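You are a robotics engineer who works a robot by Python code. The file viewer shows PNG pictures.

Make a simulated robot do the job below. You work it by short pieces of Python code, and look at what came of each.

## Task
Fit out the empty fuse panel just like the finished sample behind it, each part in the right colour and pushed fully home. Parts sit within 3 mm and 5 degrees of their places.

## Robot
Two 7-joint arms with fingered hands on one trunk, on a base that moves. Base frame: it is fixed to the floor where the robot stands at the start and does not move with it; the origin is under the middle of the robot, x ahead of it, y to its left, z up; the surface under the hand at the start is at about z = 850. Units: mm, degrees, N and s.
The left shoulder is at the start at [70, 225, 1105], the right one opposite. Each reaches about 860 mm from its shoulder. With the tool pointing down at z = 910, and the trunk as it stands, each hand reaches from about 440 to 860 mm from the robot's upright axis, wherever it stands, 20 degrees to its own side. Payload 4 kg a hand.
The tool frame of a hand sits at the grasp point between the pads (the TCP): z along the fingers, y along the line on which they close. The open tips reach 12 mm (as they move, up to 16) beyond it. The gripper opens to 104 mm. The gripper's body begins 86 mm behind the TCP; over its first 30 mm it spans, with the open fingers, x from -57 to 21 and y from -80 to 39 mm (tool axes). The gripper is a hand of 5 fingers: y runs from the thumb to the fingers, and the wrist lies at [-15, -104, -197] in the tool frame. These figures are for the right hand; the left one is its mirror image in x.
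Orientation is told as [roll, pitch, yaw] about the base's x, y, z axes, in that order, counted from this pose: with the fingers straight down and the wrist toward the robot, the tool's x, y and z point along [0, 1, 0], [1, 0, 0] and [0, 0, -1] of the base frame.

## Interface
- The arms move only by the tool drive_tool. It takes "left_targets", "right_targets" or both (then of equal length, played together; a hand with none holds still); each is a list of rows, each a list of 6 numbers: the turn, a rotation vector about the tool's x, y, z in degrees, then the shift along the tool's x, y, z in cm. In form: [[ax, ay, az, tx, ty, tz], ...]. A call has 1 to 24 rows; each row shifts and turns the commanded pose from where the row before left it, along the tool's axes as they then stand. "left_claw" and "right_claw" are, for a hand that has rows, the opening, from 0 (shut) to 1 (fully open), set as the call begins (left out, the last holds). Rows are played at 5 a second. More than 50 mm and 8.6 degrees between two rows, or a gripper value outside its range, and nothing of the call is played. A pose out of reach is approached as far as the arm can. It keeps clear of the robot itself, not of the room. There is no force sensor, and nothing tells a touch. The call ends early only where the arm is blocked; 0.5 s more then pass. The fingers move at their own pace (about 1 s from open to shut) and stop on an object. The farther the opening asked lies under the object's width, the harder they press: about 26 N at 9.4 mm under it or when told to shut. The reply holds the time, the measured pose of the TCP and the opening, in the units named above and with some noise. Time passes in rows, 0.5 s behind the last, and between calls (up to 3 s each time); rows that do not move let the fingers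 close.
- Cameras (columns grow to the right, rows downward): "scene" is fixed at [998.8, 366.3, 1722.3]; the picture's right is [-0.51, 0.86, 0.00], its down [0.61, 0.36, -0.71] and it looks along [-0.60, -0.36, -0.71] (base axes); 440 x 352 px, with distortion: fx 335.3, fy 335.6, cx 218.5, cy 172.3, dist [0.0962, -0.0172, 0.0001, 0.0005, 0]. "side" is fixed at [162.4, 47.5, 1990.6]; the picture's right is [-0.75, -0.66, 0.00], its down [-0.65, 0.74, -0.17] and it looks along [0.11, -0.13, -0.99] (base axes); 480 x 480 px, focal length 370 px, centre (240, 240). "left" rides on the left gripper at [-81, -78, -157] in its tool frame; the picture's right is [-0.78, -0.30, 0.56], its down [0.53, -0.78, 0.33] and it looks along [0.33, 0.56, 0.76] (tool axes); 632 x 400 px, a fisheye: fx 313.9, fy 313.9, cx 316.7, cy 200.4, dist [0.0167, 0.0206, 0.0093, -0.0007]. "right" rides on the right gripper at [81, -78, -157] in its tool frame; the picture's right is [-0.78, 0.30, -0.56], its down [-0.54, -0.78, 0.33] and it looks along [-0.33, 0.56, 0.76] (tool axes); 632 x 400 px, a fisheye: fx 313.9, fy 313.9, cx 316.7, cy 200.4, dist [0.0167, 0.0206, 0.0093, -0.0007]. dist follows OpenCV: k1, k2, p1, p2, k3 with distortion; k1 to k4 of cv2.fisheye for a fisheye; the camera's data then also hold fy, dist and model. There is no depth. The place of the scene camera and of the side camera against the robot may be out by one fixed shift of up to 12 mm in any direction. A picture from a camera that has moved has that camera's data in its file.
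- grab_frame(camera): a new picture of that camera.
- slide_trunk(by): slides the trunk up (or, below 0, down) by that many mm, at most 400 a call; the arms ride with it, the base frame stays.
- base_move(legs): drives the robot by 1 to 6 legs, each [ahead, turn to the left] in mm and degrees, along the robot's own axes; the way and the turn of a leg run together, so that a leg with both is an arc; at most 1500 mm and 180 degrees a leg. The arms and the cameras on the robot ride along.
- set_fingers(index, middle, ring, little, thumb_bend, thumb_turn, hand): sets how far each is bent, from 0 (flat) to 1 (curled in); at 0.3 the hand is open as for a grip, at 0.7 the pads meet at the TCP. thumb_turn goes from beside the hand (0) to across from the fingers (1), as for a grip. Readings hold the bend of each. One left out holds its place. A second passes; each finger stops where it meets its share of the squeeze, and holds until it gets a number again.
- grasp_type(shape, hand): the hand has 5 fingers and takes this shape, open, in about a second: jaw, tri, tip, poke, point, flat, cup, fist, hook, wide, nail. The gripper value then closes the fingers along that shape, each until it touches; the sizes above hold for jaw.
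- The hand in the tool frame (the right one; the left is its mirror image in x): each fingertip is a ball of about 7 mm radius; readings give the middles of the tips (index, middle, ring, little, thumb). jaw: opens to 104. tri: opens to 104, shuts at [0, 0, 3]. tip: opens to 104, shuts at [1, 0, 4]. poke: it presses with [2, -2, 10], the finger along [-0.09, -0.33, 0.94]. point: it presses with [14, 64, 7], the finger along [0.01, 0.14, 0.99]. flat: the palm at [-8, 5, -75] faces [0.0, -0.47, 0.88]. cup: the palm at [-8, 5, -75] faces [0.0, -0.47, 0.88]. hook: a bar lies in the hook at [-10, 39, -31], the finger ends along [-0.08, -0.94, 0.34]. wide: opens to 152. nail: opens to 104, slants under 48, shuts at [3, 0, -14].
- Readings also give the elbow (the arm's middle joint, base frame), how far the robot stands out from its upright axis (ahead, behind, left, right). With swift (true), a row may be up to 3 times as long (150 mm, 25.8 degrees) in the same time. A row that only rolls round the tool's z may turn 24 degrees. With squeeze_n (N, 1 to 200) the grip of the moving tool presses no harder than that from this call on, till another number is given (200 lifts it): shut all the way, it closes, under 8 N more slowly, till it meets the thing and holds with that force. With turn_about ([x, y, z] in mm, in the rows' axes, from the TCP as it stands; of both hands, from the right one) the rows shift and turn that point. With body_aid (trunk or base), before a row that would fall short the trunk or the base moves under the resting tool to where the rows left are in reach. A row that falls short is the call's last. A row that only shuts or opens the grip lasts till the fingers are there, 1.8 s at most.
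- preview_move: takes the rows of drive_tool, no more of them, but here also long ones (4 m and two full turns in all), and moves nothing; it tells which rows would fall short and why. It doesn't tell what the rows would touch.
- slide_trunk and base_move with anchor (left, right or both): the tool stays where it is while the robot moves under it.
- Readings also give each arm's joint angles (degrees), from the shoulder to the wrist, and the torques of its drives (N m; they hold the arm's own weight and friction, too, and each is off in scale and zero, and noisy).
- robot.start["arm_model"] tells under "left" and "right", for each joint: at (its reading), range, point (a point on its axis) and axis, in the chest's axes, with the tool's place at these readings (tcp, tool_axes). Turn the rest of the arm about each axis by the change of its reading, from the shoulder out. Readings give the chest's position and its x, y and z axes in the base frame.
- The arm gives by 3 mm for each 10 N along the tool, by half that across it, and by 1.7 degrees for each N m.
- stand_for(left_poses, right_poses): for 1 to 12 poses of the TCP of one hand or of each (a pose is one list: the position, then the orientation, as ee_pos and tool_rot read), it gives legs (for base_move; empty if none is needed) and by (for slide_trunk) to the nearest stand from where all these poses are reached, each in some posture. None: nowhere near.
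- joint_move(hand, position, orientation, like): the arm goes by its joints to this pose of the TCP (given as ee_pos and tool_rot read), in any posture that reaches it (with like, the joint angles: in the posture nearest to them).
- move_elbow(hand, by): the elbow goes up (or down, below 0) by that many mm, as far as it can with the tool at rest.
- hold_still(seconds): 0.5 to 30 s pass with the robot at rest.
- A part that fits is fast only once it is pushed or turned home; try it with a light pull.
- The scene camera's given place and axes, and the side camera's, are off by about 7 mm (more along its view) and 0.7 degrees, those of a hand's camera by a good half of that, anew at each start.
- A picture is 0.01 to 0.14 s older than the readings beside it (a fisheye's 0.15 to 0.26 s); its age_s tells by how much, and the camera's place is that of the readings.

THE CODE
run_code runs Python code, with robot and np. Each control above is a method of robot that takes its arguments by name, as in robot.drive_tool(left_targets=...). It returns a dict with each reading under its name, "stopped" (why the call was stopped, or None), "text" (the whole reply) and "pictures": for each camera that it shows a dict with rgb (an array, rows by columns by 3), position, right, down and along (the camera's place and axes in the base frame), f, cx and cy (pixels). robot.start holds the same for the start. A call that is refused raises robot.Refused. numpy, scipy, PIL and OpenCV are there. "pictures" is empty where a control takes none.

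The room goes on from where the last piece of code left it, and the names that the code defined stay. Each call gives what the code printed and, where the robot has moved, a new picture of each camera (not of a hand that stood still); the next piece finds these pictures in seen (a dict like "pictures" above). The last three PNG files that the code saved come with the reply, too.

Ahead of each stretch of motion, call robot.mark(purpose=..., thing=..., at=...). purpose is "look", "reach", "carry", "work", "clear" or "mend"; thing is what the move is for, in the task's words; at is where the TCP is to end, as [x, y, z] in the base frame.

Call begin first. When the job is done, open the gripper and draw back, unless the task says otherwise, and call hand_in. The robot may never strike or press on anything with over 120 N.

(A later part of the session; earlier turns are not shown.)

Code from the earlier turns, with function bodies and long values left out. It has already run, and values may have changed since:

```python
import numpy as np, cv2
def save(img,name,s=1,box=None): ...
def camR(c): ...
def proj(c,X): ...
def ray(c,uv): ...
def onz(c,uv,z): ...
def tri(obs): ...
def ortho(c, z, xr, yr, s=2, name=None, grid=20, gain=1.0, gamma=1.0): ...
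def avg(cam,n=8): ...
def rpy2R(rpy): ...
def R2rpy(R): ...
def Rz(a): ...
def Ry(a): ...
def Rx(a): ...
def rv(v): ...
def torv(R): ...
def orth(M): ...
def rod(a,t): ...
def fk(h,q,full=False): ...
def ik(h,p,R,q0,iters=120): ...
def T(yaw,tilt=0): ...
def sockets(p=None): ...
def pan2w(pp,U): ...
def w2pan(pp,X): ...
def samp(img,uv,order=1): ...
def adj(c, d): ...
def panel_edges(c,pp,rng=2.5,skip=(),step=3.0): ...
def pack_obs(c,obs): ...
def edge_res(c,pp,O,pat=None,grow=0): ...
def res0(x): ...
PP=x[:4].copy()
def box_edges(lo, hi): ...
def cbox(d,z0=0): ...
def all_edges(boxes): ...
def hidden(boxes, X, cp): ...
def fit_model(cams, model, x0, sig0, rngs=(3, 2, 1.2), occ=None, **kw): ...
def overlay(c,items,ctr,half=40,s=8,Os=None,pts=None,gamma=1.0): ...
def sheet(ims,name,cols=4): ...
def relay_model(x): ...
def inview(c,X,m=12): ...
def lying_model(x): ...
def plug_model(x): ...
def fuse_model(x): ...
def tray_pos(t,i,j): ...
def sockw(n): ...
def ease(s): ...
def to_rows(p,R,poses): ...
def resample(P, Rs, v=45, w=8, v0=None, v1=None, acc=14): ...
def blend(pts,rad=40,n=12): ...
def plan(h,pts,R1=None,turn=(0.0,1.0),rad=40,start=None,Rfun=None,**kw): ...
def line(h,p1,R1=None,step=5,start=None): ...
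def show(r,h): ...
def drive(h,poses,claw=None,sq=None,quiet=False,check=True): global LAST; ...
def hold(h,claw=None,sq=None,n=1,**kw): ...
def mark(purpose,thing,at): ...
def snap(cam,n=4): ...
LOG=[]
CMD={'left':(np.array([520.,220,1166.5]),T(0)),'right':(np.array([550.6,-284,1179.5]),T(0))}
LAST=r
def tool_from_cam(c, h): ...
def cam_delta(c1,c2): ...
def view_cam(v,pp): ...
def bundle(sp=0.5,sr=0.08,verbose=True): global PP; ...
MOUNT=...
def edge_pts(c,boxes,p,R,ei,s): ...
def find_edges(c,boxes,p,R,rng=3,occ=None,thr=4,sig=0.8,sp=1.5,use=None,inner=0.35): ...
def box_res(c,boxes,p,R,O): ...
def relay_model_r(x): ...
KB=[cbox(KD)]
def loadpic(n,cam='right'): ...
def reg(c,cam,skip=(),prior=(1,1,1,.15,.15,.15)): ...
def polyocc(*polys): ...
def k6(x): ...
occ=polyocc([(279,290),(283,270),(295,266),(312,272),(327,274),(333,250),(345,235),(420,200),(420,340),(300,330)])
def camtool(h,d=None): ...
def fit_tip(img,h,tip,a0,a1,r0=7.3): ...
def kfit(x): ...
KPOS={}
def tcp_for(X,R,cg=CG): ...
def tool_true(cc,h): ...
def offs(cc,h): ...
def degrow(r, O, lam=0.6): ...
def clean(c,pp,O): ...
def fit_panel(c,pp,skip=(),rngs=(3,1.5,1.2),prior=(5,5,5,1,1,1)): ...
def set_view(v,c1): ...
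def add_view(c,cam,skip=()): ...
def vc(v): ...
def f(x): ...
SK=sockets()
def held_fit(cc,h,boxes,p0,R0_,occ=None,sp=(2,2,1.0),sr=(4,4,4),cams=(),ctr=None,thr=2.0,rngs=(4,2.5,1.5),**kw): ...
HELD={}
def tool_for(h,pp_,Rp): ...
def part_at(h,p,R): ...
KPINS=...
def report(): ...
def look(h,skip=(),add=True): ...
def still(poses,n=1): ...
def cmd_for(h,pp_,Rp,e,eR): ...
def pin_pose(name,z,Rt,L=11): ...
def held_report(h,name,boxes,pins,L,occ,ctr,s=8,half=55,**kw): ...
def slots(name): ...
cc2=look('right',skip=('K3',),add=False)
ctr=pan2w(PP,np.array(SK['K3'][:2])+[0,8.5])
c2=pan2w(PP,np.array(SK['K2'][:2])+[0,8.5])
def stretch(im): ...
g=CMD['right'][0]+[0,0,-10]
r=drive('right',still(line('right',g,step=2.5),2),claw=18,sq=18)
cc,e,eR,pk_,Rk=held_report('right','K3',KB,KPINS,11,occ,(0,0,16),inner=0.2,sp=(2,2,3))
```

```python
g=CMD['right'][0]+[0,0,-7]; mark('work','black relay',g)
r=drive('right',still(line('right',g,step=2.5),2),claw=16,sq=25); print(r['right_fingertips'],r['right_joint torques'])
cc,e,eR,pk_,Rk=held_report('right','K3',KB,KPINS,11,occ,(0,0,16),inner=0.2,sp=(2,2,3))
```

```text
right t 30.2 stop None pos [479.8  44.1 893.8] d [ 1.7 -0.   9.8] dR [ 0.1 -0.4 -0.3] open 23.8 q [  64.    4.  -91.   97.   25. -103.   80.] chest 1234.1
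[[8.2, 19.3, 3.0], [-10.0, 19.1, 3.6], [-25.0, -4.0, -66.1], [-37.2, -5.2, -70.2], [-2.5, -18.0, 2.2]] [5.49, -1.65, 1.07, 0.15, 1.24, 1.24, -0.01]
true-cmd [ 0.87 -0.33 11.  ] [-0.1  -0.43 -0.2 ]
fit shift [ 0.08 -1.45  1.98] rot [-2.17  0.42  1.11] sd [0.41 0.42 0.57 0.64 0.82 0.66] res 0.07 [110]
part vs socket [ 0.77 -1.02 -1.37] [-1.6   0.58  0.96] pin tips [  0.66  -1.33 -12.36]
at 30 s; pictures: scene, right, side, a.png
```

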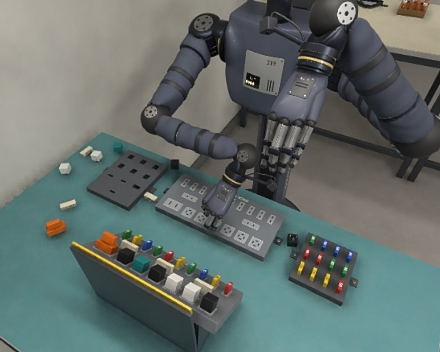

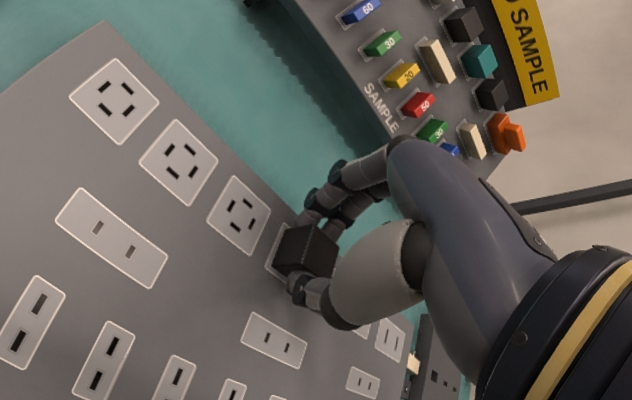

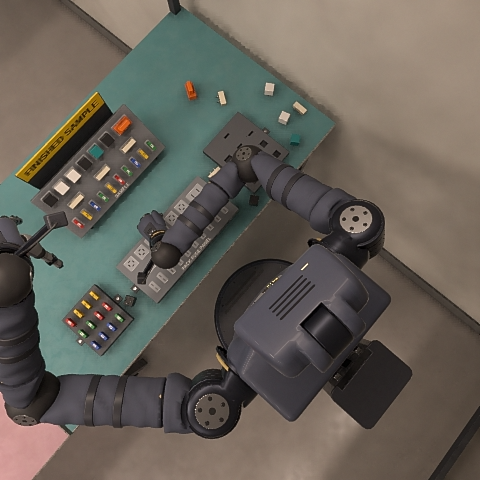

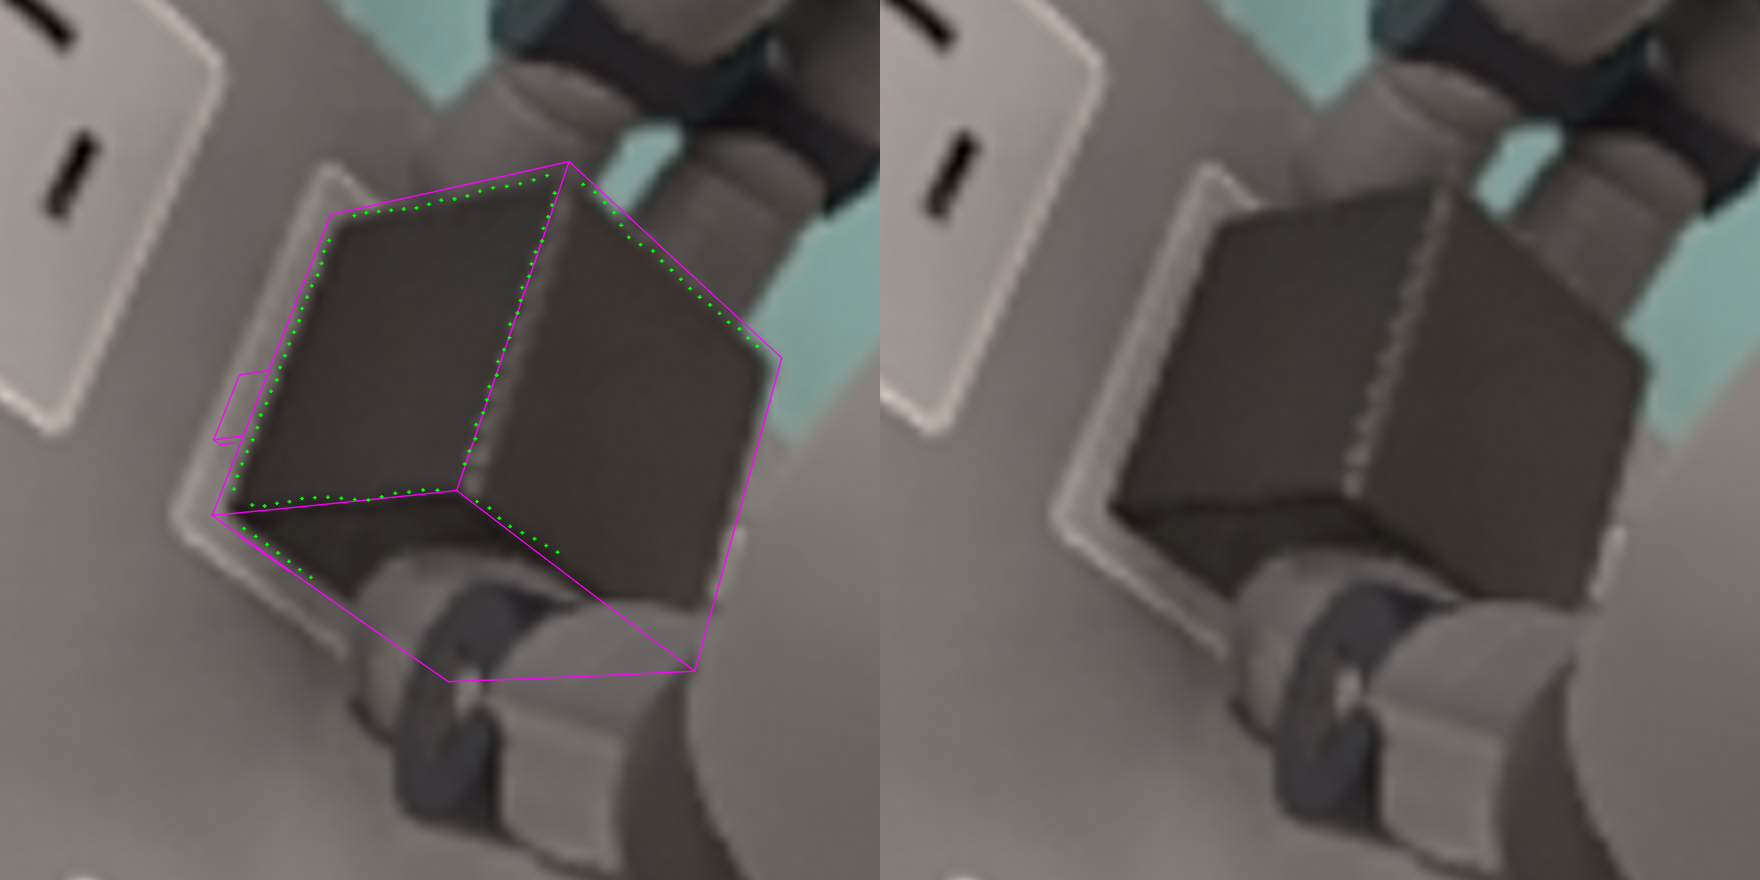

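```python
def seat_fit(cc,name,boxes,occ=None,cams=(),z0=0,sxy=0.35,**kw):
    m=lambda y:(boxes,sockw(name)+y[:3],Rz(PP[3]+y[3]))
    X,sd,Os,rr=fit_model([cc,*cams],m,[0,0,z0,0],[sxy,sxy,4,2],rngs=(4,2.5,1.5),occ=occ,thr=2.0,**{'inner':0.15,**kw})
    print('seat',name,np.round(X,2),'sd',np.round(sd,2),'res',round(rr,2),[len(o) for o in Os]); return X,m(X),Os
seat_fit(cc,'K3',KB,occ)
g=CMD['right'][0]+[0.5,0,13]; mark('work','black relay',g)
r=drive('right',still(line('right',g,step=4),2),claw=21,sq=10); print(r['right_fingertips'],r['right_joint torques'])
cc=look('right',skip=('K3',),add=False); e,eR=offs(cc,'right'); X,m,Os=seat_fit(cc,'K3',KB,occ)
sheet([overlay(cc,[m],m[1]+[0,0,8],55,8,Os[0],gamma=0.7)],'a.png')
```

```text
seat K3 [ 0.2   0.02 -0.35  1.19] sd [0.21 0.22 0.3  0.5 ] res 0.12 [110]
right t 31.5 stop None pos [479.9  43.6 895.9] d [ 1.3 -0.5 -1.1] dR [-0.1  0.1  0. ] open 24.3 q [  65.    4.  -91.   98.   26. -104.   81.] chest 1234.5
[[8.2, 20.1, 3.8], [-8.7, 19.8, 4.1], [-25.0, -4.0, -66.1], [-37.2, -5.2, -70.2], [-0.9, -20.0, 3.7]] [14.61, -2.45, 6.76, 2.3, -1.0, -0.15, -0.1]
true-cmd [ 0.16 -0.94  0.05] [-0.21  0.12  0.05]
seat K3 [ 0.18  0.03 -0.29  1.06] sd [0.21 0.22 0.31 0.49] res 0.12 [111]
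at 32 s; pictures: scene, side, a.png
```

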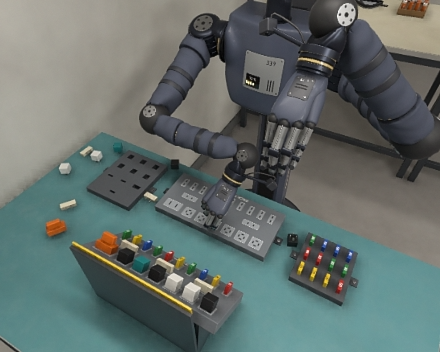

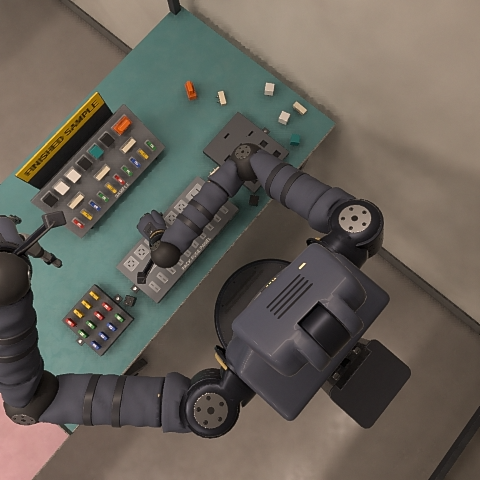

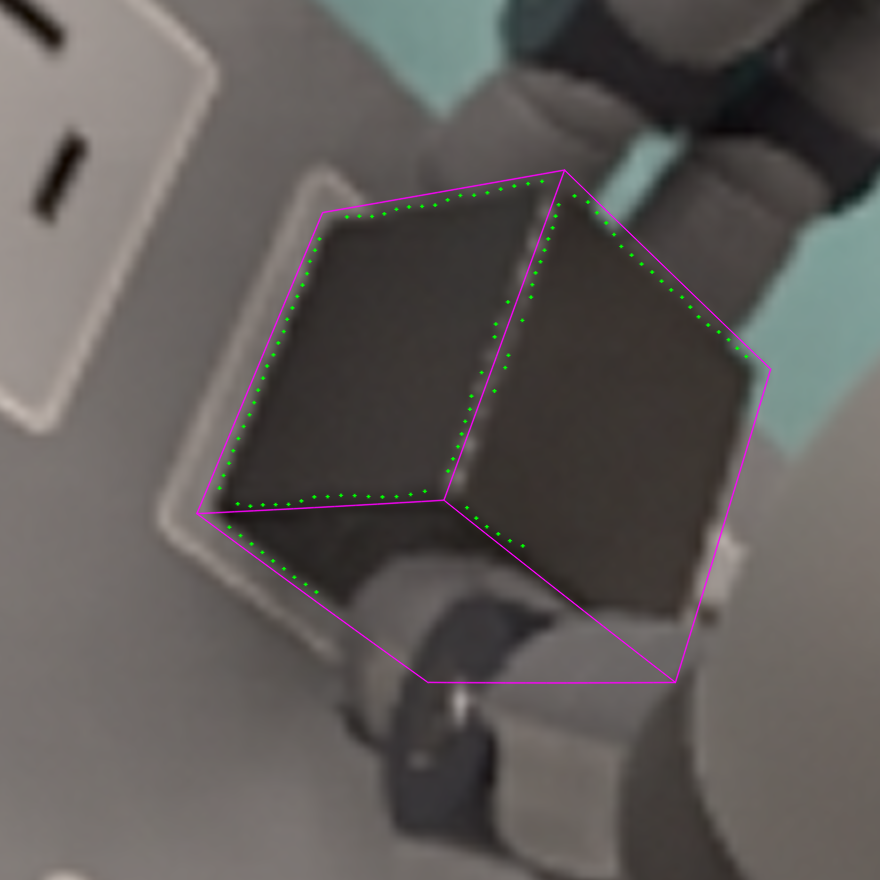

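```python
g=CMD['right'][0]+[0,0,3.5]; mark('work','black relay',g)
r=drive('right',still(line('right',g,step=4),2)); print(r['right_joint torques'])
cc=look('right',skip=('K3',),add=False); e,eR=offs(cc,'right'); X,m,Os=seat_fit(cc,'K3',KB,occ)
assert X[2]<0.5
DONE=['K3']
p=CMD['right'][0]; mark('clear','black relay',p+[0,0,60])
hold('right',claw=44,quiet=True)
x=KPOS['Kw1']; Rg=T(x[3],-10); g=tcp_for([x[0],x[1],880.5],Rg); hv=g+[0,0,30]; mark('reach','white relay',hv)
r=drive('right',still(plan('right',[p+[0,0,70],[hv[0],hv[1],965],hv],Rg,turn=(0.1,0.9),rad=45,v=48),1))
def look2(h,skip=None,add=False):
    # fuse the given camera place with the reading and the command, then the panel if it is in view
    robot.grab_frame(camera=h); c=snap(h,3); skip=tuple(DONE) if skip is None else tuple(DONE)+tuple(skip)
    if add and add_view(c,h,skip) is not None: bundle(verbose=False)
    pg,Rg_=tool_from_cam(c,h); pr=np.array(LAST[h+'_ee_pos']); Rr=rpy2R(LAST[h+'_tool_rot']); pc,Rc=CMD[h]
    if np.linalg.norm(pr-pc)<2.5: p=0.4*pg+0.3*pr+0.3*pc
    else: p=0.5*pg+0.5*pr
    R=Rr@rv(torv(Rr.T@Rg_)*0.5); n=dict(c); n['position']=p+R@MOUNT[h][0]; n['right'],n['down'],n['along']=MOUNT[h][1]@R.T
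    return reg(n,h,skip,prior=(.8,.8,.8,.12,.12,.12))
cc=look2('right'); e,eR=offs(cc,'right'); print(cc.get('d'),cc.get('nobs'))
X,sd,Os,rr=fit_model([cc],kfit,x,[3,3,.3,10],occ=occ,rngs=(5,3,2,1.2)); print(np.round(X,1),np.round(sd,1),round(rr,2))
sheet([overlay(cc,[kfit(X)],X[:3]+[0,0,25],70,7,Os[0],gamma=0.8)],'a.png')
```

```text
right t 32.6 stop None pos [478.6  44.7 899.8] d [-0.   0.6 -0.7] dR [-0.  -0.  -0.1] open 23.6 q [  65.    5.  -91.   98.   26. -104.   81.] chest 1234.6
[16.43, -3.14, 6.72, 2.57, -1.3, -0.29, -0.09]
true-cmd [ 0.69 -1.07 -0.44] [-0.16  0.09 -0.02]
seat K3 [ 0.21  0.03 -0.23  1.11] sd [0.16 0.18 0.23 0.46] res 0.09 [125]
right t 38.0 stop None pos [ 433.8 -487.5  913.7] d [ 1.2 -0.1 -1. ] dR [-0.2 -0.1  0. ] open 42.4 q [ 66.  97. -92. 112.  64. -30.  11.] chest 1232.7
true-cmd [ 1.12 -0.17 -0.43] [-0.18 -0.16  0.04]
None None
[ 432.7 -487.6  864.3   16. ] [0.1 0.1 0.2 0.4] 0.13
at 38 s; pictures: scene, right, side, a.png
```

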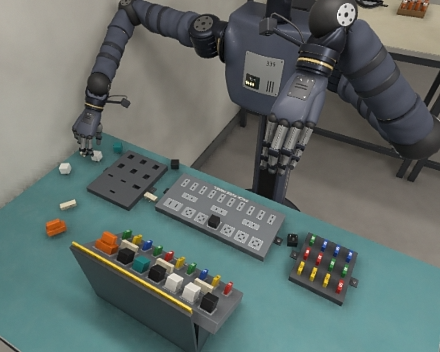

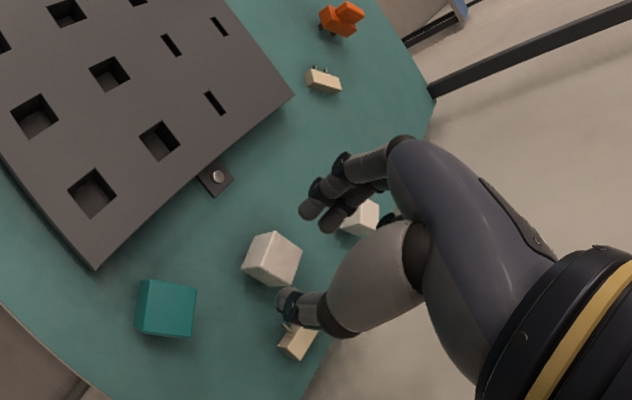

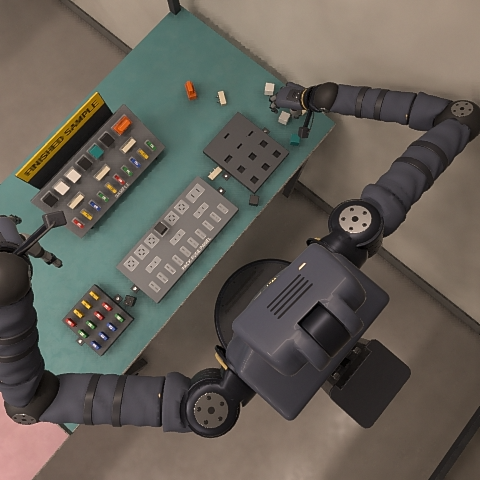

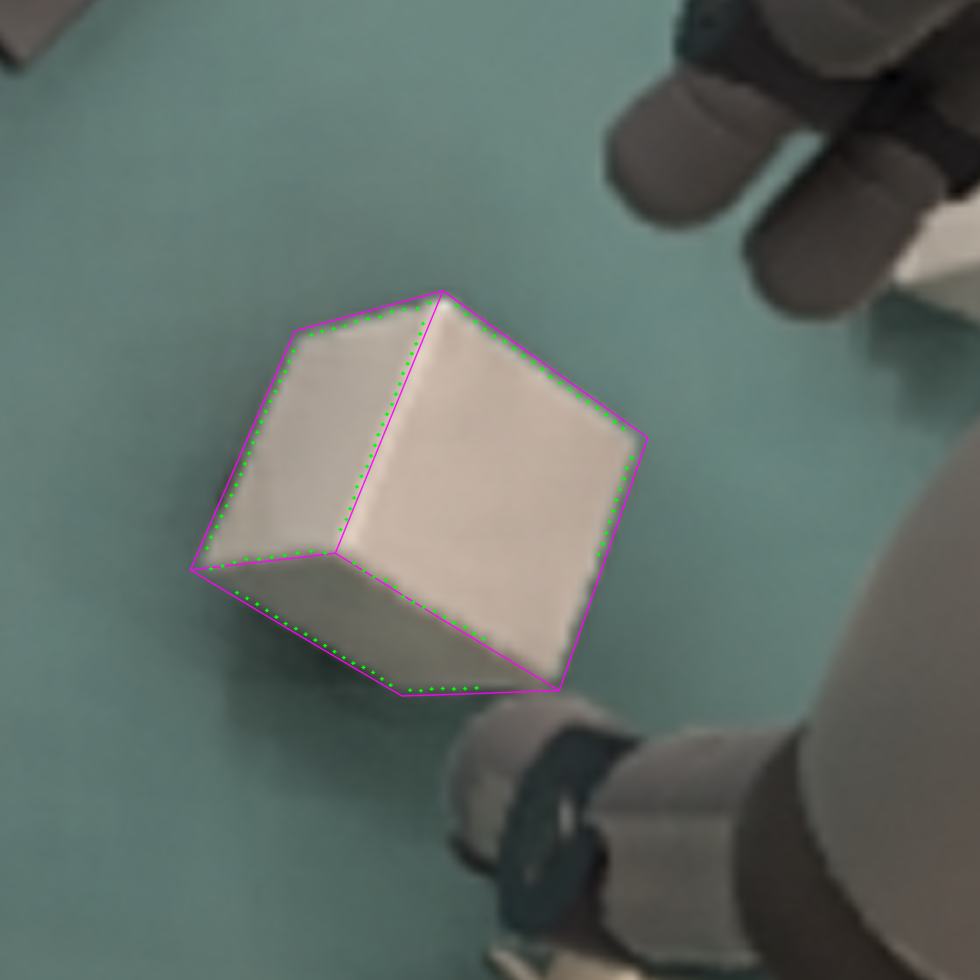

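```python
Xt,sd,Os,rr=fit_model([cc],kfit,KPOS['Kt'],[3,3,.3,10],rngs=(5,3,2,1.2)); print('Kt',np.round(Xt,1),round(rr,2)); KPOS['Kt']=Xt
def grip_relay(h,X,tau,thing,yaw=None):
    global cc,e,eR
    yaw=X[3] if yaw is None else yaw
    Rg=T(yaw,tau); g=tcp_for([X[0],X[1],X[2]+16.3],Rg)-e; mark('reach',thing,g)
    drive(h,still(plan(h,[g+[0,0,16],g],eR.T@Rg,rad=8,v=12,v0=7,v1=4,acc=4),1),quiet=True)
    r=hold(h,claw=20,sq=10); print(r[h+'_fingertips'])
    cc=look2(h); e,eR=offs(cc,h)
    pk_,Rk,Os=held_fit(cc,h,KB,np.array(X[:3]),Rz(yaw),occ,ctr=(0,0,16),inner=0.2,sp=(2,2,.4),sr=(1.5,1.5,3))
    p,R=tool_true(cc,h); print('grip point in tool',np.round(R.T@(pk_+Rk@[0,0,16.3]-p),2)); HELD[h]=(R.T@(pk_-p),R.T@Rk)
    sheet([overlay(cc,[(KB,pk_,Rk)],pk_+[0,0,20],55,7,Os[0],gamma=0.8,pts=[p+R@np.array(t) for t in r[h+'_fingertips']])],'a.png')
grip_relay('right',X,-10,'white relay')
```

```text
Kt [ 358.4 -453.4  864.3   33.4] 0.08
right t 40.5 stop None pos [ 432.2 -487.6  884.8] d [ 0.6 -1.  -0.4] dR [ 0.1 -0.1  0. ] open 25.6 q [ 64.  95. -94. 109.  62. -25.  12.] chest 1232.7
[[9.0, 18.2, 4.2], [-7.8, 18.8, 3.8], [-25.0, -7.0, -60.5], [-35.7, -6.6, -66.2], [0.6, -18.6, 2.2]]
true-cmd [ 0.3  -0.48 -0.02] [ 0.08 -0.07  0.08]
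fit shift [-1.37 -0.48  0.53] rot [-0.09  0.24 -2.  ] sd [0.24 0.15 0.3  0.54 0.7  0.49] res 0.12 [116]
grip point in tool [-0.05 -0.86  4.18]
at 41 s; pictures: scene, right, side, a.png
```

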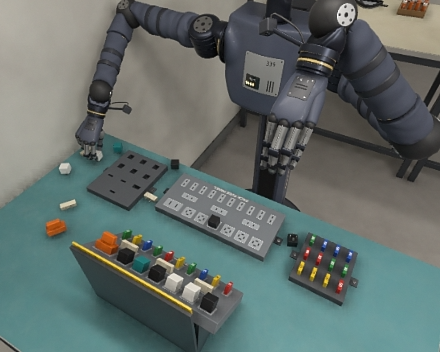

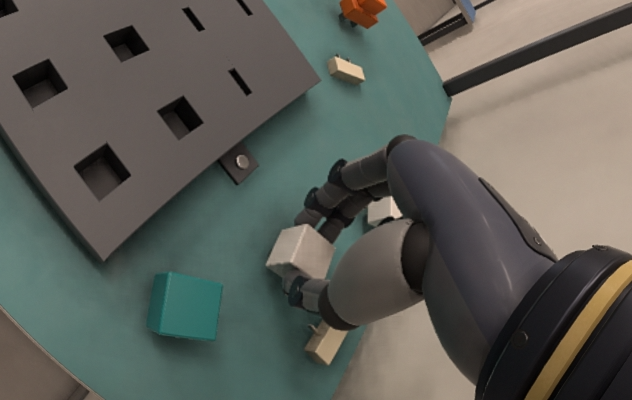

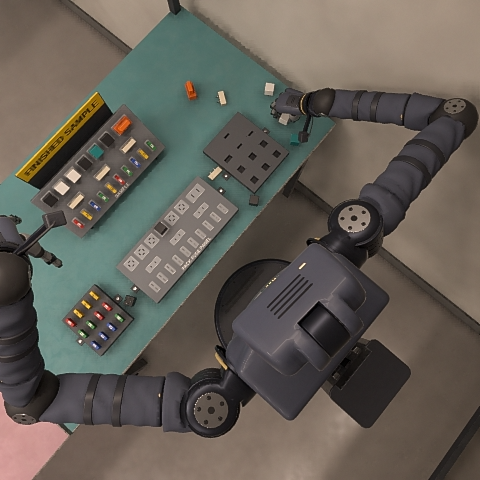

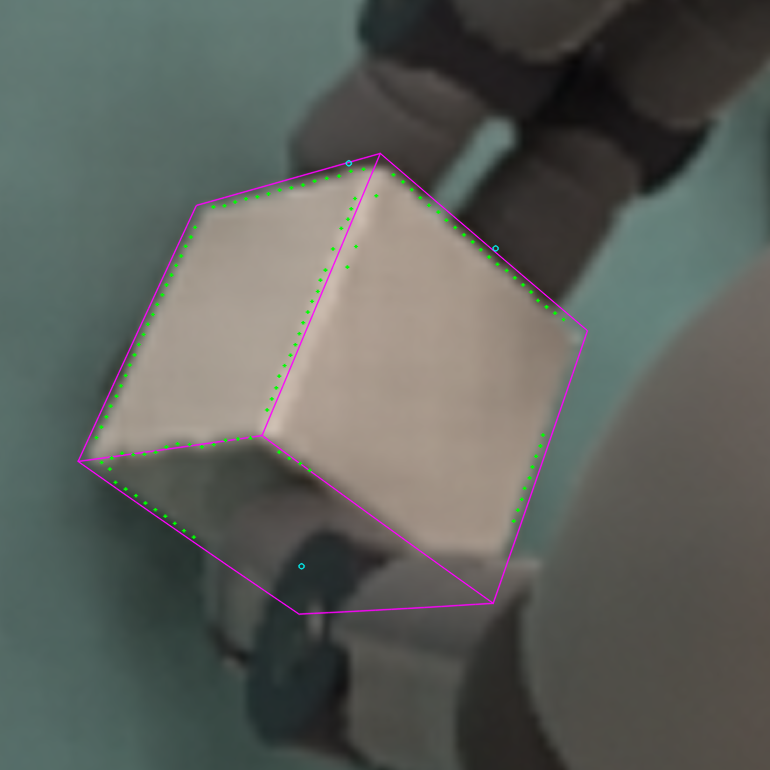

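```python
def carry(h,name,L,thing,zc=960,gap=3.5,v=45,turn=(0.12,0.88),mid=(),Rp=None,rad=40):
    hv,Rh=tool_for(h,sockw(name)+[0,0,L+gap],Rz(PP[3]) if Rp is None else Rp); mark('carry',thing,hv); p=CMD[h][0]
    return drive(h,still(plan(h,[[p[0],p[1],zc],*mid,[hv[0],hv[1],zc],hv],Rh,turn=turn,rad=rad,v=v,v1=4,acc=10),2))
def measure(h,name,boxes,pins,L,occ,ctr,s=8,half=55,add=True,store=True,Rp=None,**kw):
    global cc,e,eR,pk_,Rk
    cc=look2(h,(name,),add=add); e,eR=offs(cc,h); p,R=tool_true(cc,h)
    pk_,Rk,Os=held_fit(cc,h,boxes,*part_at(h,p,R),occ,ctr=ctr,**kw)
    if store: HELD[h]=(R.T@(pk_-p),R.T@Rk)
    tips=pk_+Rk@[0,0,-L]-sockw(name)
    print('part vs socket',np.round(pk_-sockw(name),2),np.round(torv(Rk@(Rz(PP[3]) if Rp is None else Rp).T),2),'pin tips',np.round(tips,2))
    sheet([overlay(cc,[(boxes+pins,pk_,Rk)],pk_+[0,0,6],half,s,Os[0],gamma=0.8),overlay(cc,[],pk_+[0,0,6],half,s,gamma=0.8)],'a.png')
    return tips
r=carry('right','K2',11,'white relay')
measure('right','K2',KB,KPINS,11,occ,(0,0,16),inner=0.2,sp=(1,1,.5),sr=(1.5,1.5,1.5))
```

```text
right t 45.2 stop None pos [479.9  86.7 913.5] d [ 1.6 -1.2  0.1] dR [-0.1 -0.1 -0. ] open 25.6 q [ 70.   1. -93.  95.  32. -98.  86.] chest 1236.3
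true-cmd [ 1.59 -1.39  0.15] [-0.2  -0.07  0.08]
fit shift [-0.19  0.11  0.22] rot [1.23 0.07 0.54] sd [0.23 0.21 0.32 0.53 0.64 0.46] res 0.1 [116]
part vs socket [ 1.38 -0.95 15.04] [1.03 0.   0.63] pin tips [ 1.37 -0.75  4.04]
at 45 s; pictures: scene, right, side, a.png
```

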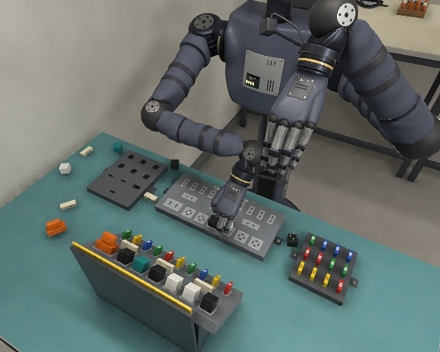

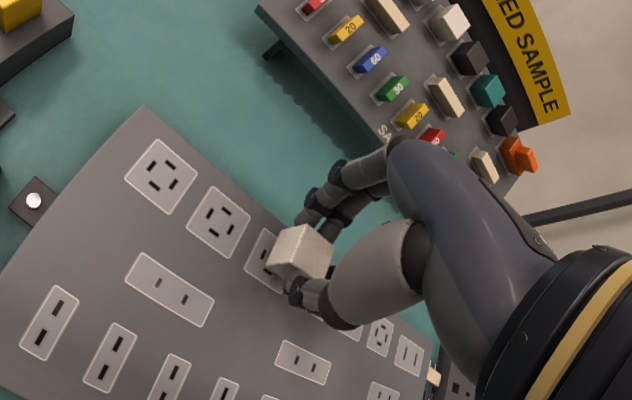

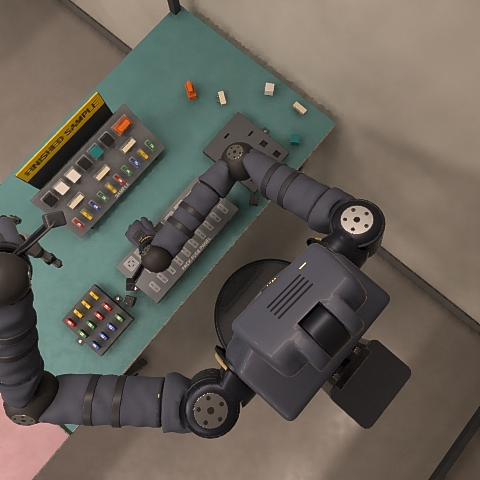

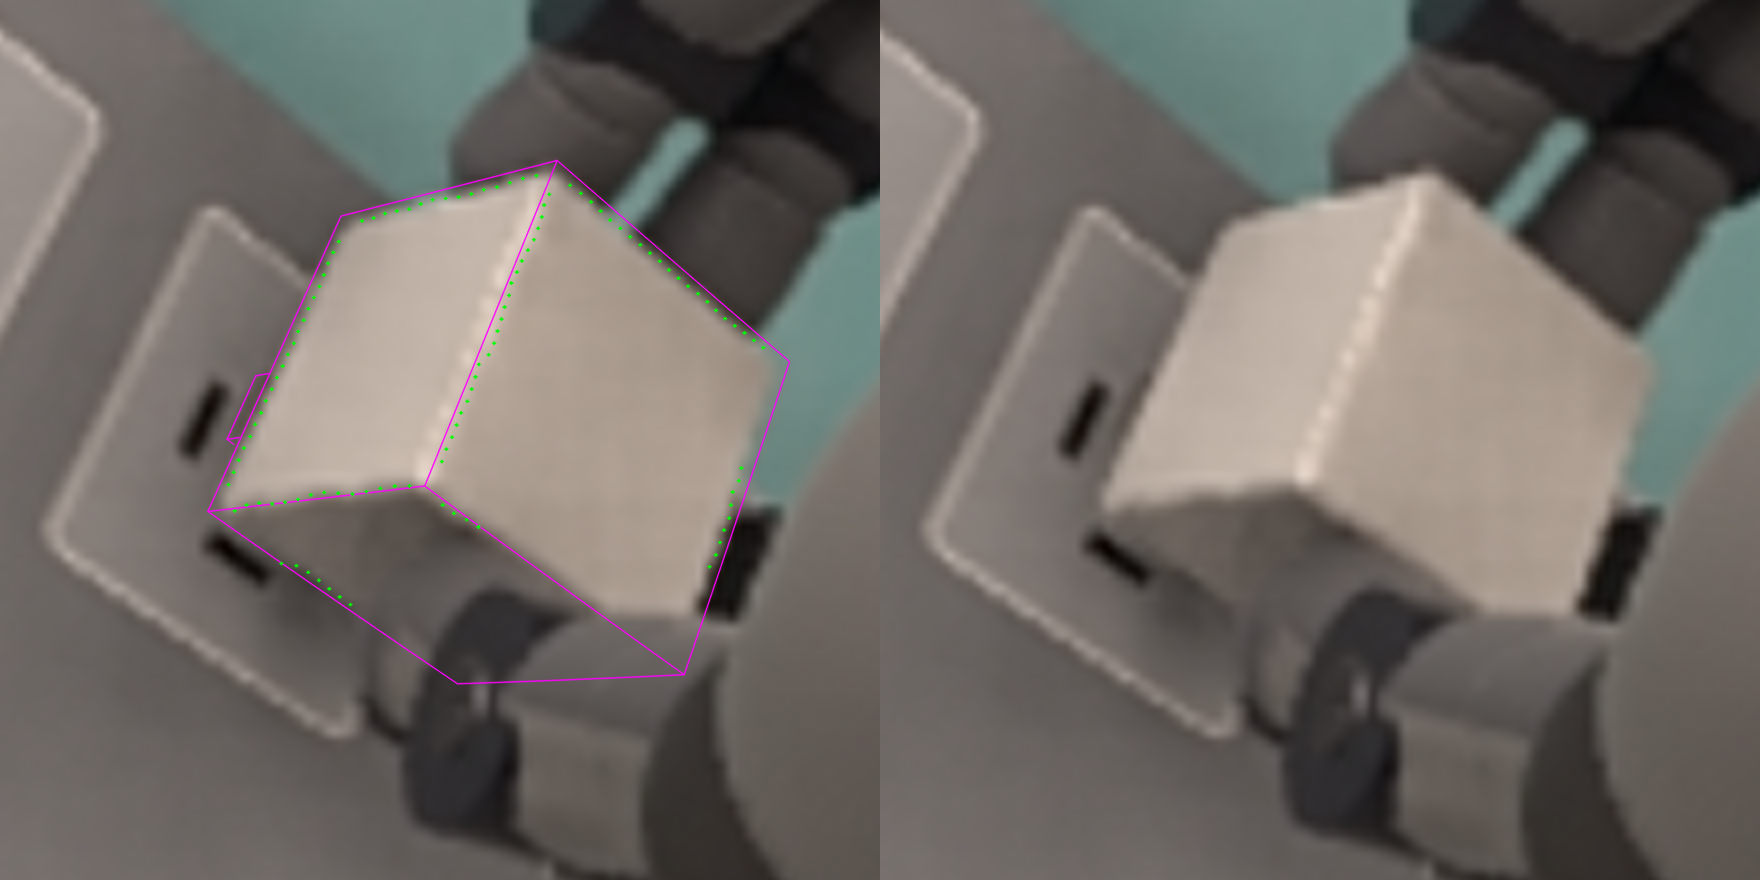

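```python
def align(h,name,L,z,thing,Rp=None,gain=0.7,n=2,purpose='carry'):
    Rn=Rz(PP[3]) if Rp is None else Rp
    Rt=rv(torv(Rk@Rn.T)*(1-gain))@Rn
    g1,R1=cmd_for(h,sockw(name)+[0,0,z]+Rt@[0,0,L],Rt,e,eR); mark(purpose,thing,g1)
    return g1,R1
g1,R1=align('right','K2',11,1.5,'white relay')
drive('right',still([(g1,R1)],2))
tips=measure('right','K2',KB,KPINS,11,occ,(0,0,16),inner=0.2,sp=(1,1,.5),sr=(1,1,1),add=False)
if np.hypot(*tips[:2])<0.8:
    g1,R1=align('right','K2',11,0.5,'white relay',purpose='work')
    r=drive('right',still([(g1,R1)]+line('right',g1+[0,0,-8],R1,step=2.7,start=(g1,R1)),2)); print(r['right_joint torques'])
    tips=measure('right','K2',KB,KPINS,11,occ,(0,0,16),inner=0.2,sp=(1,1,1.5),sr=(2,2,2),add=False,store=False)
```

```text
right t 45.9 stop None pos [477.7  89.  911.1] d [ 0.7 -0.1  0.2] dR [-0.3  0.2 -0.1] open 25.6 q [ 70.   0. -93.  94.  32. -99.  86.] chest 1236.2
true-cmd [ 1.3  -1.24  0.75] [-0.19  0.14 -0.02]
fit shift [-0.08  0.07  0.14] rot [ 0.22 -0.42 -0.16] sd [0.21 0.21 0.31 0.5  0.58 0.44] res 0.09 [118]
part vs socket [-0.33  0.22 13.25] [ 0.54 -0.2  -0.07] pin tips [-0.29  0.32  2.25]
right t 47.2 stop None pos [478.8  90.3 903.6] d [1.5 1.4 2.5] dR [ 0.2 -0.  -0.2] open 26.3 q [ 69.  -0. -93.  93.  32. -98.  86.] chest 1235.7
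[11.76, -2.23, 4.32, 1.29, -0.02, -0.09, -0.12]
true-cmd [1.   0.48 3.5 ] [ 0.23 -0.09 -0.05]
fit shift [-0.15 -0.34  0.75] rot [-0.85  0.16  0.84] sd [0.35 0.32 0.53 0.57 0.73 0.48] res 0.09 [108]
part vs socket [-0.43  1.26  6.98] [-0.27 -0.14  0.79] pin tips [-0.4   1.21 -4.02]
at 47 s; pictures: scene, right, side, a.png
```

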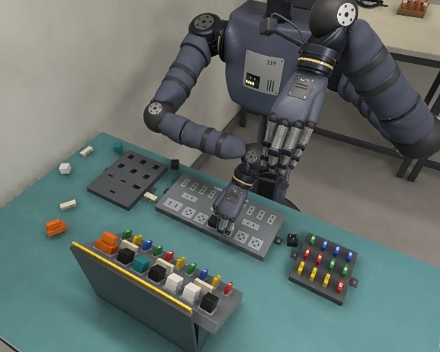

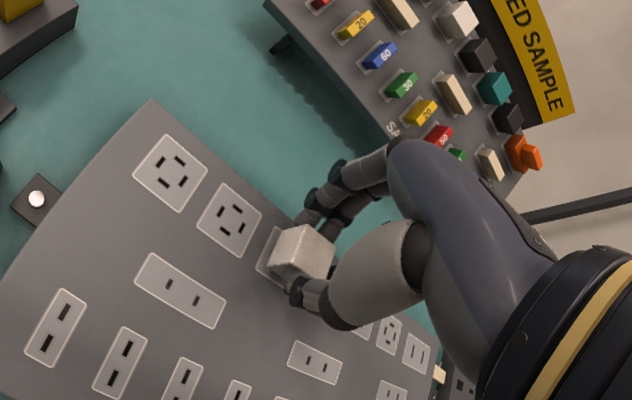

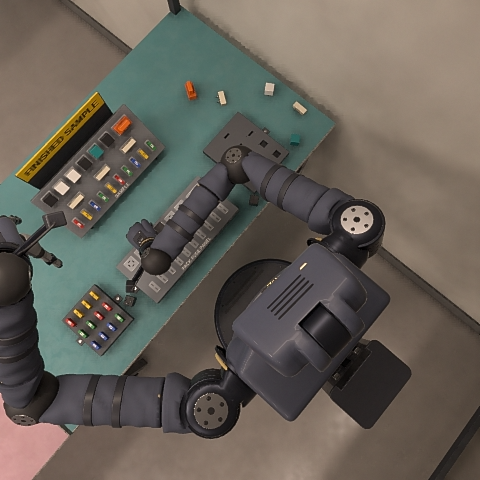

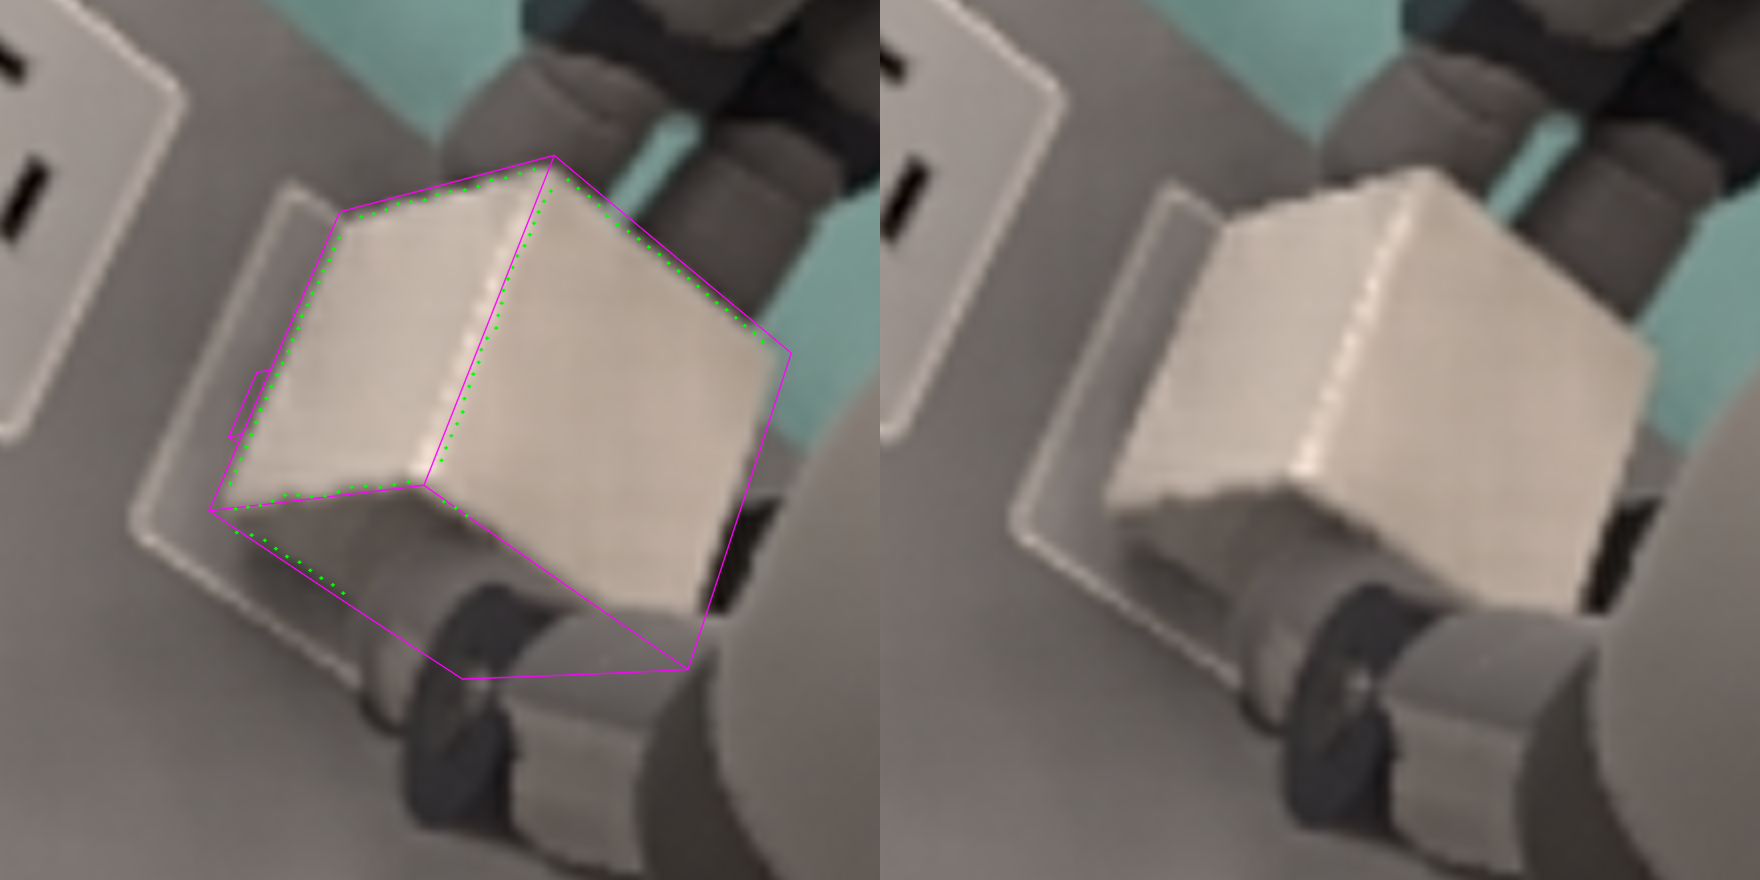

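```python
def push(h,name,boxes,thing,dz,claw,sq,occ,dxy=(0,0),**kw):
    global cc,e,eR
    g=CMD[h][0]+[dxy[0],dxy[1],-dz]; mark('work',thing,g)
    r=drive(h,still(line(h,g,step=3),1),claw=claw,sq=sq); print(r[h+'_joint torques'])
    cc=look2(h,(name,)); e,eR=offs(cc,h); X,m,Os=seat_fit(cc,name,boxes,occ,**kw)
    sheet([overlay(cc,[m],m[1]+[0,0,8],55,7,Os[0],gamma=0.8)],'a.png'); return X
def pull(h,name,boxes,thing,claw,sq,occ,over=5.5,**kw):
    global cc,e,eR
    g=CMD[h][0]+[0,0,e[2]+over]; mark('work',thing,g)
    r=drive(h,still(line(h,g,step=4.5),1),claw=claw,sq=sq); print(r[h+'_joint torques'])
    cc=look2(h,(name,)); e,eR=offs(cc,h); X,m,Os=seat_fit(cc,name,boxes,occ,**kw)
    sheet([overlay(cc,[m],m[1]+[0,0,8],55,7,Os[0],gamma=0.8)],'b.png'); return X
X=push('right','K2',KB,'white relay',16.5,17,22,occ,dxy=(0.2,-0.6))
if X[2]<0.3: X=pull('right','K2',KB,'white relay',21,10,occ)
```

```text
right t 48.9 stop None pos [480.   89.5 895.9] d [ 2.5  1.2 11.3] dR [ 0.5 -0.6 -0.2] open 23.4 q [ 68.  -0. -94.  92.  30. -97.  86.] chest 1235.8
[4.15, -0.64, 0.12, -0.14, 1.67, 0.45, -0.08]
true-cmd [ 1.36  0.96 11.83] [ 0.48 -0.62 -0.07]
seat K2 [0.04 0.43 0.28 0.35] sd [0.24 0.21 0.36 0.43] res 0.1 [107]
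right t 50.4 stop None pos [478.2  88.8 898.5] d [ 0.7  0.5 -3.4] dR [ 0.2  0.1 -0.1] open 23.2 q [ 68.   0. -93.  93.  31. -98.  86.] chest 1236.0
[16.92, -3.22, 7.38, 2.92, -1.03, -0.49, -0.12]
true-cmd [ 1.03  0.05 -1.62] [ 0.14  0.07 -0.01]
seat K2 [-0.11  0.41  0.51  0.16] sd [0.2  0.19 0.29 0.42] res 0.14 [119]
at 50 s; pictures: scene, right, side, a.png, b.png
```

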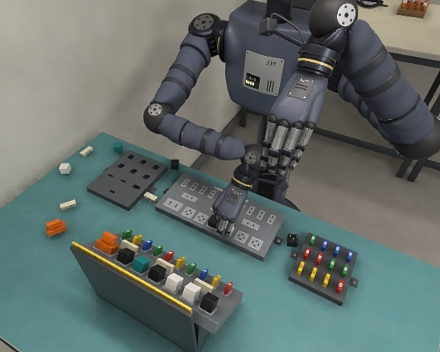

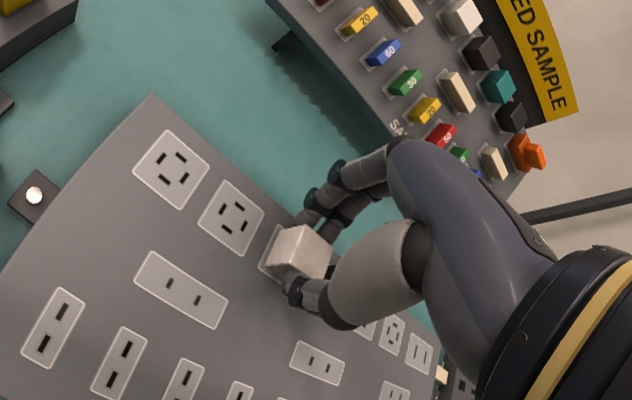

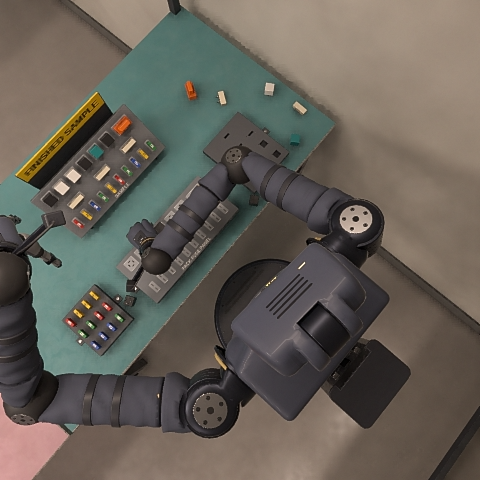

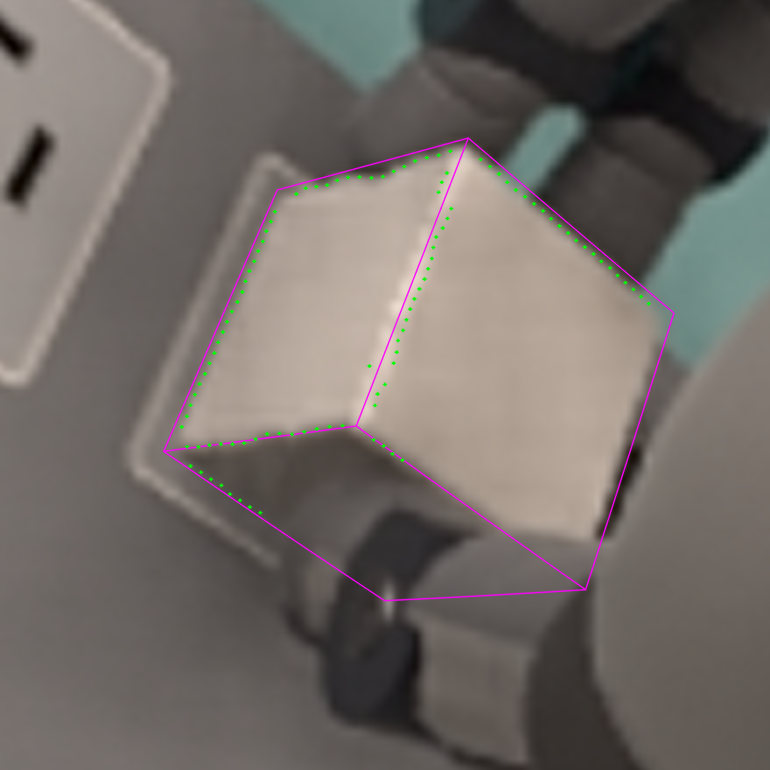

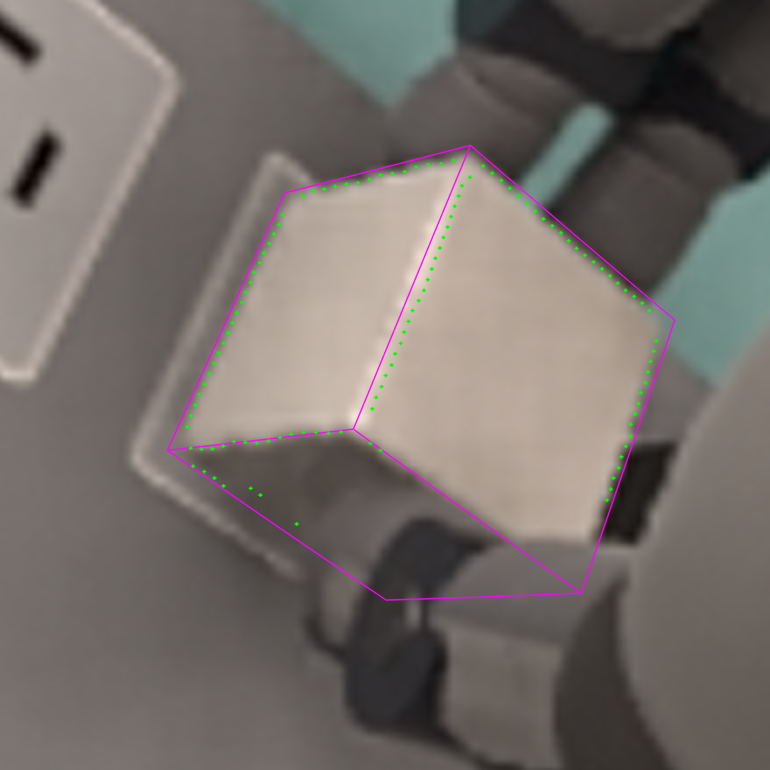

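```python
CG=np.array([0.4,-0.6,4.2])
def tcp_for(X,R,cg=None): return np.asarray(X,float)-R@(CG if cg is None else cg)
def release(h,thing,claw):
    p=CMD[h][0]+[0,0,e[2]*0.8]; mark('clear',thing,p+[0,0,50]); drive(h,[(p,CMD[h][1])]*2,claw=claw,quiet=True)
def to_relay(key,tau,thing,yaw_add=0,zc=962,h='right'):
    global cc,e,eR
    p=CMD[h][0]; x=KPOS[key].copy(); x[3]+=yaw_add; Rg=T(x[3],tau); hv=tcp_for([x[0],x[1],880.5],Rg)+[0,0,30]; mark('reach',thing,hv)
    drive(h,still(plan(h,[[p[0],p[1],zc+5],[hv[0],hv[1],zc],hv],Rg,turn=(0.1,0.9),rad=45,v=48,v1=5),2))
    cc=look2(h); e,eR=offs(cc,h)
    X,sd,Os,rr=fit_model([cc],kfit,x,[3,3,.3,10],occ=occ,rngs=(5,3,2,1.2)); print(np.round(X,1),np.round(sd,1),round(rr,2),len(Os[0]))
    sheet([overlay(cc,[kfit(X)],X[:3]+[0,0,25],60,6,Os[0],gamma=0.8)],'b.png')
    assert rr<0.25 and len(Os[0])>70 and np.hypot(*(X[:2]-x[:2]))<5
    return X
DONE.append('K2'); release('right','white relay',44)
X=to_relay('Kw2',-10,'white relay')
grip_relay('right',X,-10,'white relay')
```

```text
right t 55.7 stop None pos [ 533.9 -532.6  914.3] d [-0.7  0.2 -0.4] dR [-0.1  0.  -0.1] open 43.9 q [ 68.  80. -86.  79. 110. -37. -48.] chest 1237.6
true-cmd [ 0.21 -0.1   0.06] [-0.17  0.03 -0.05]
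[ 534.7 -533.1  864.5   31.5] [0.2 0.1 0.3 0.4] 0.16 127
right t 58.4 stop None pos [ 535.8 -533.3  885. ] d [ 0.9 -0.9  0. ] dR [-0.3  0.1  0.2] open 25.3 q [ 64.  78. -86.  77. 112. -33. -52.] chest 1237.6
[[9.2, 20.0, 3.1], [-7.4, 17.1, 3.7], [-25.2, -6.9, -61.3], [-36.1, -7.7, -67.2], [0.2, -20.1, 3.0]]
true-cmd [ 0.97 -0.05  0.78] [-0.26  0.01  0.22]
fit shift [-0.28  0.45  0.39] rot [ 0.61  1.07 -1.77] sd [0.25 0.09 0.27 0.52 0.64 0.47] res 0.13 [127]
grip point in tool [ 1.34 -1.27  4.37]
at 58 s; pictures: scene, right, side, b.png, a.png
```

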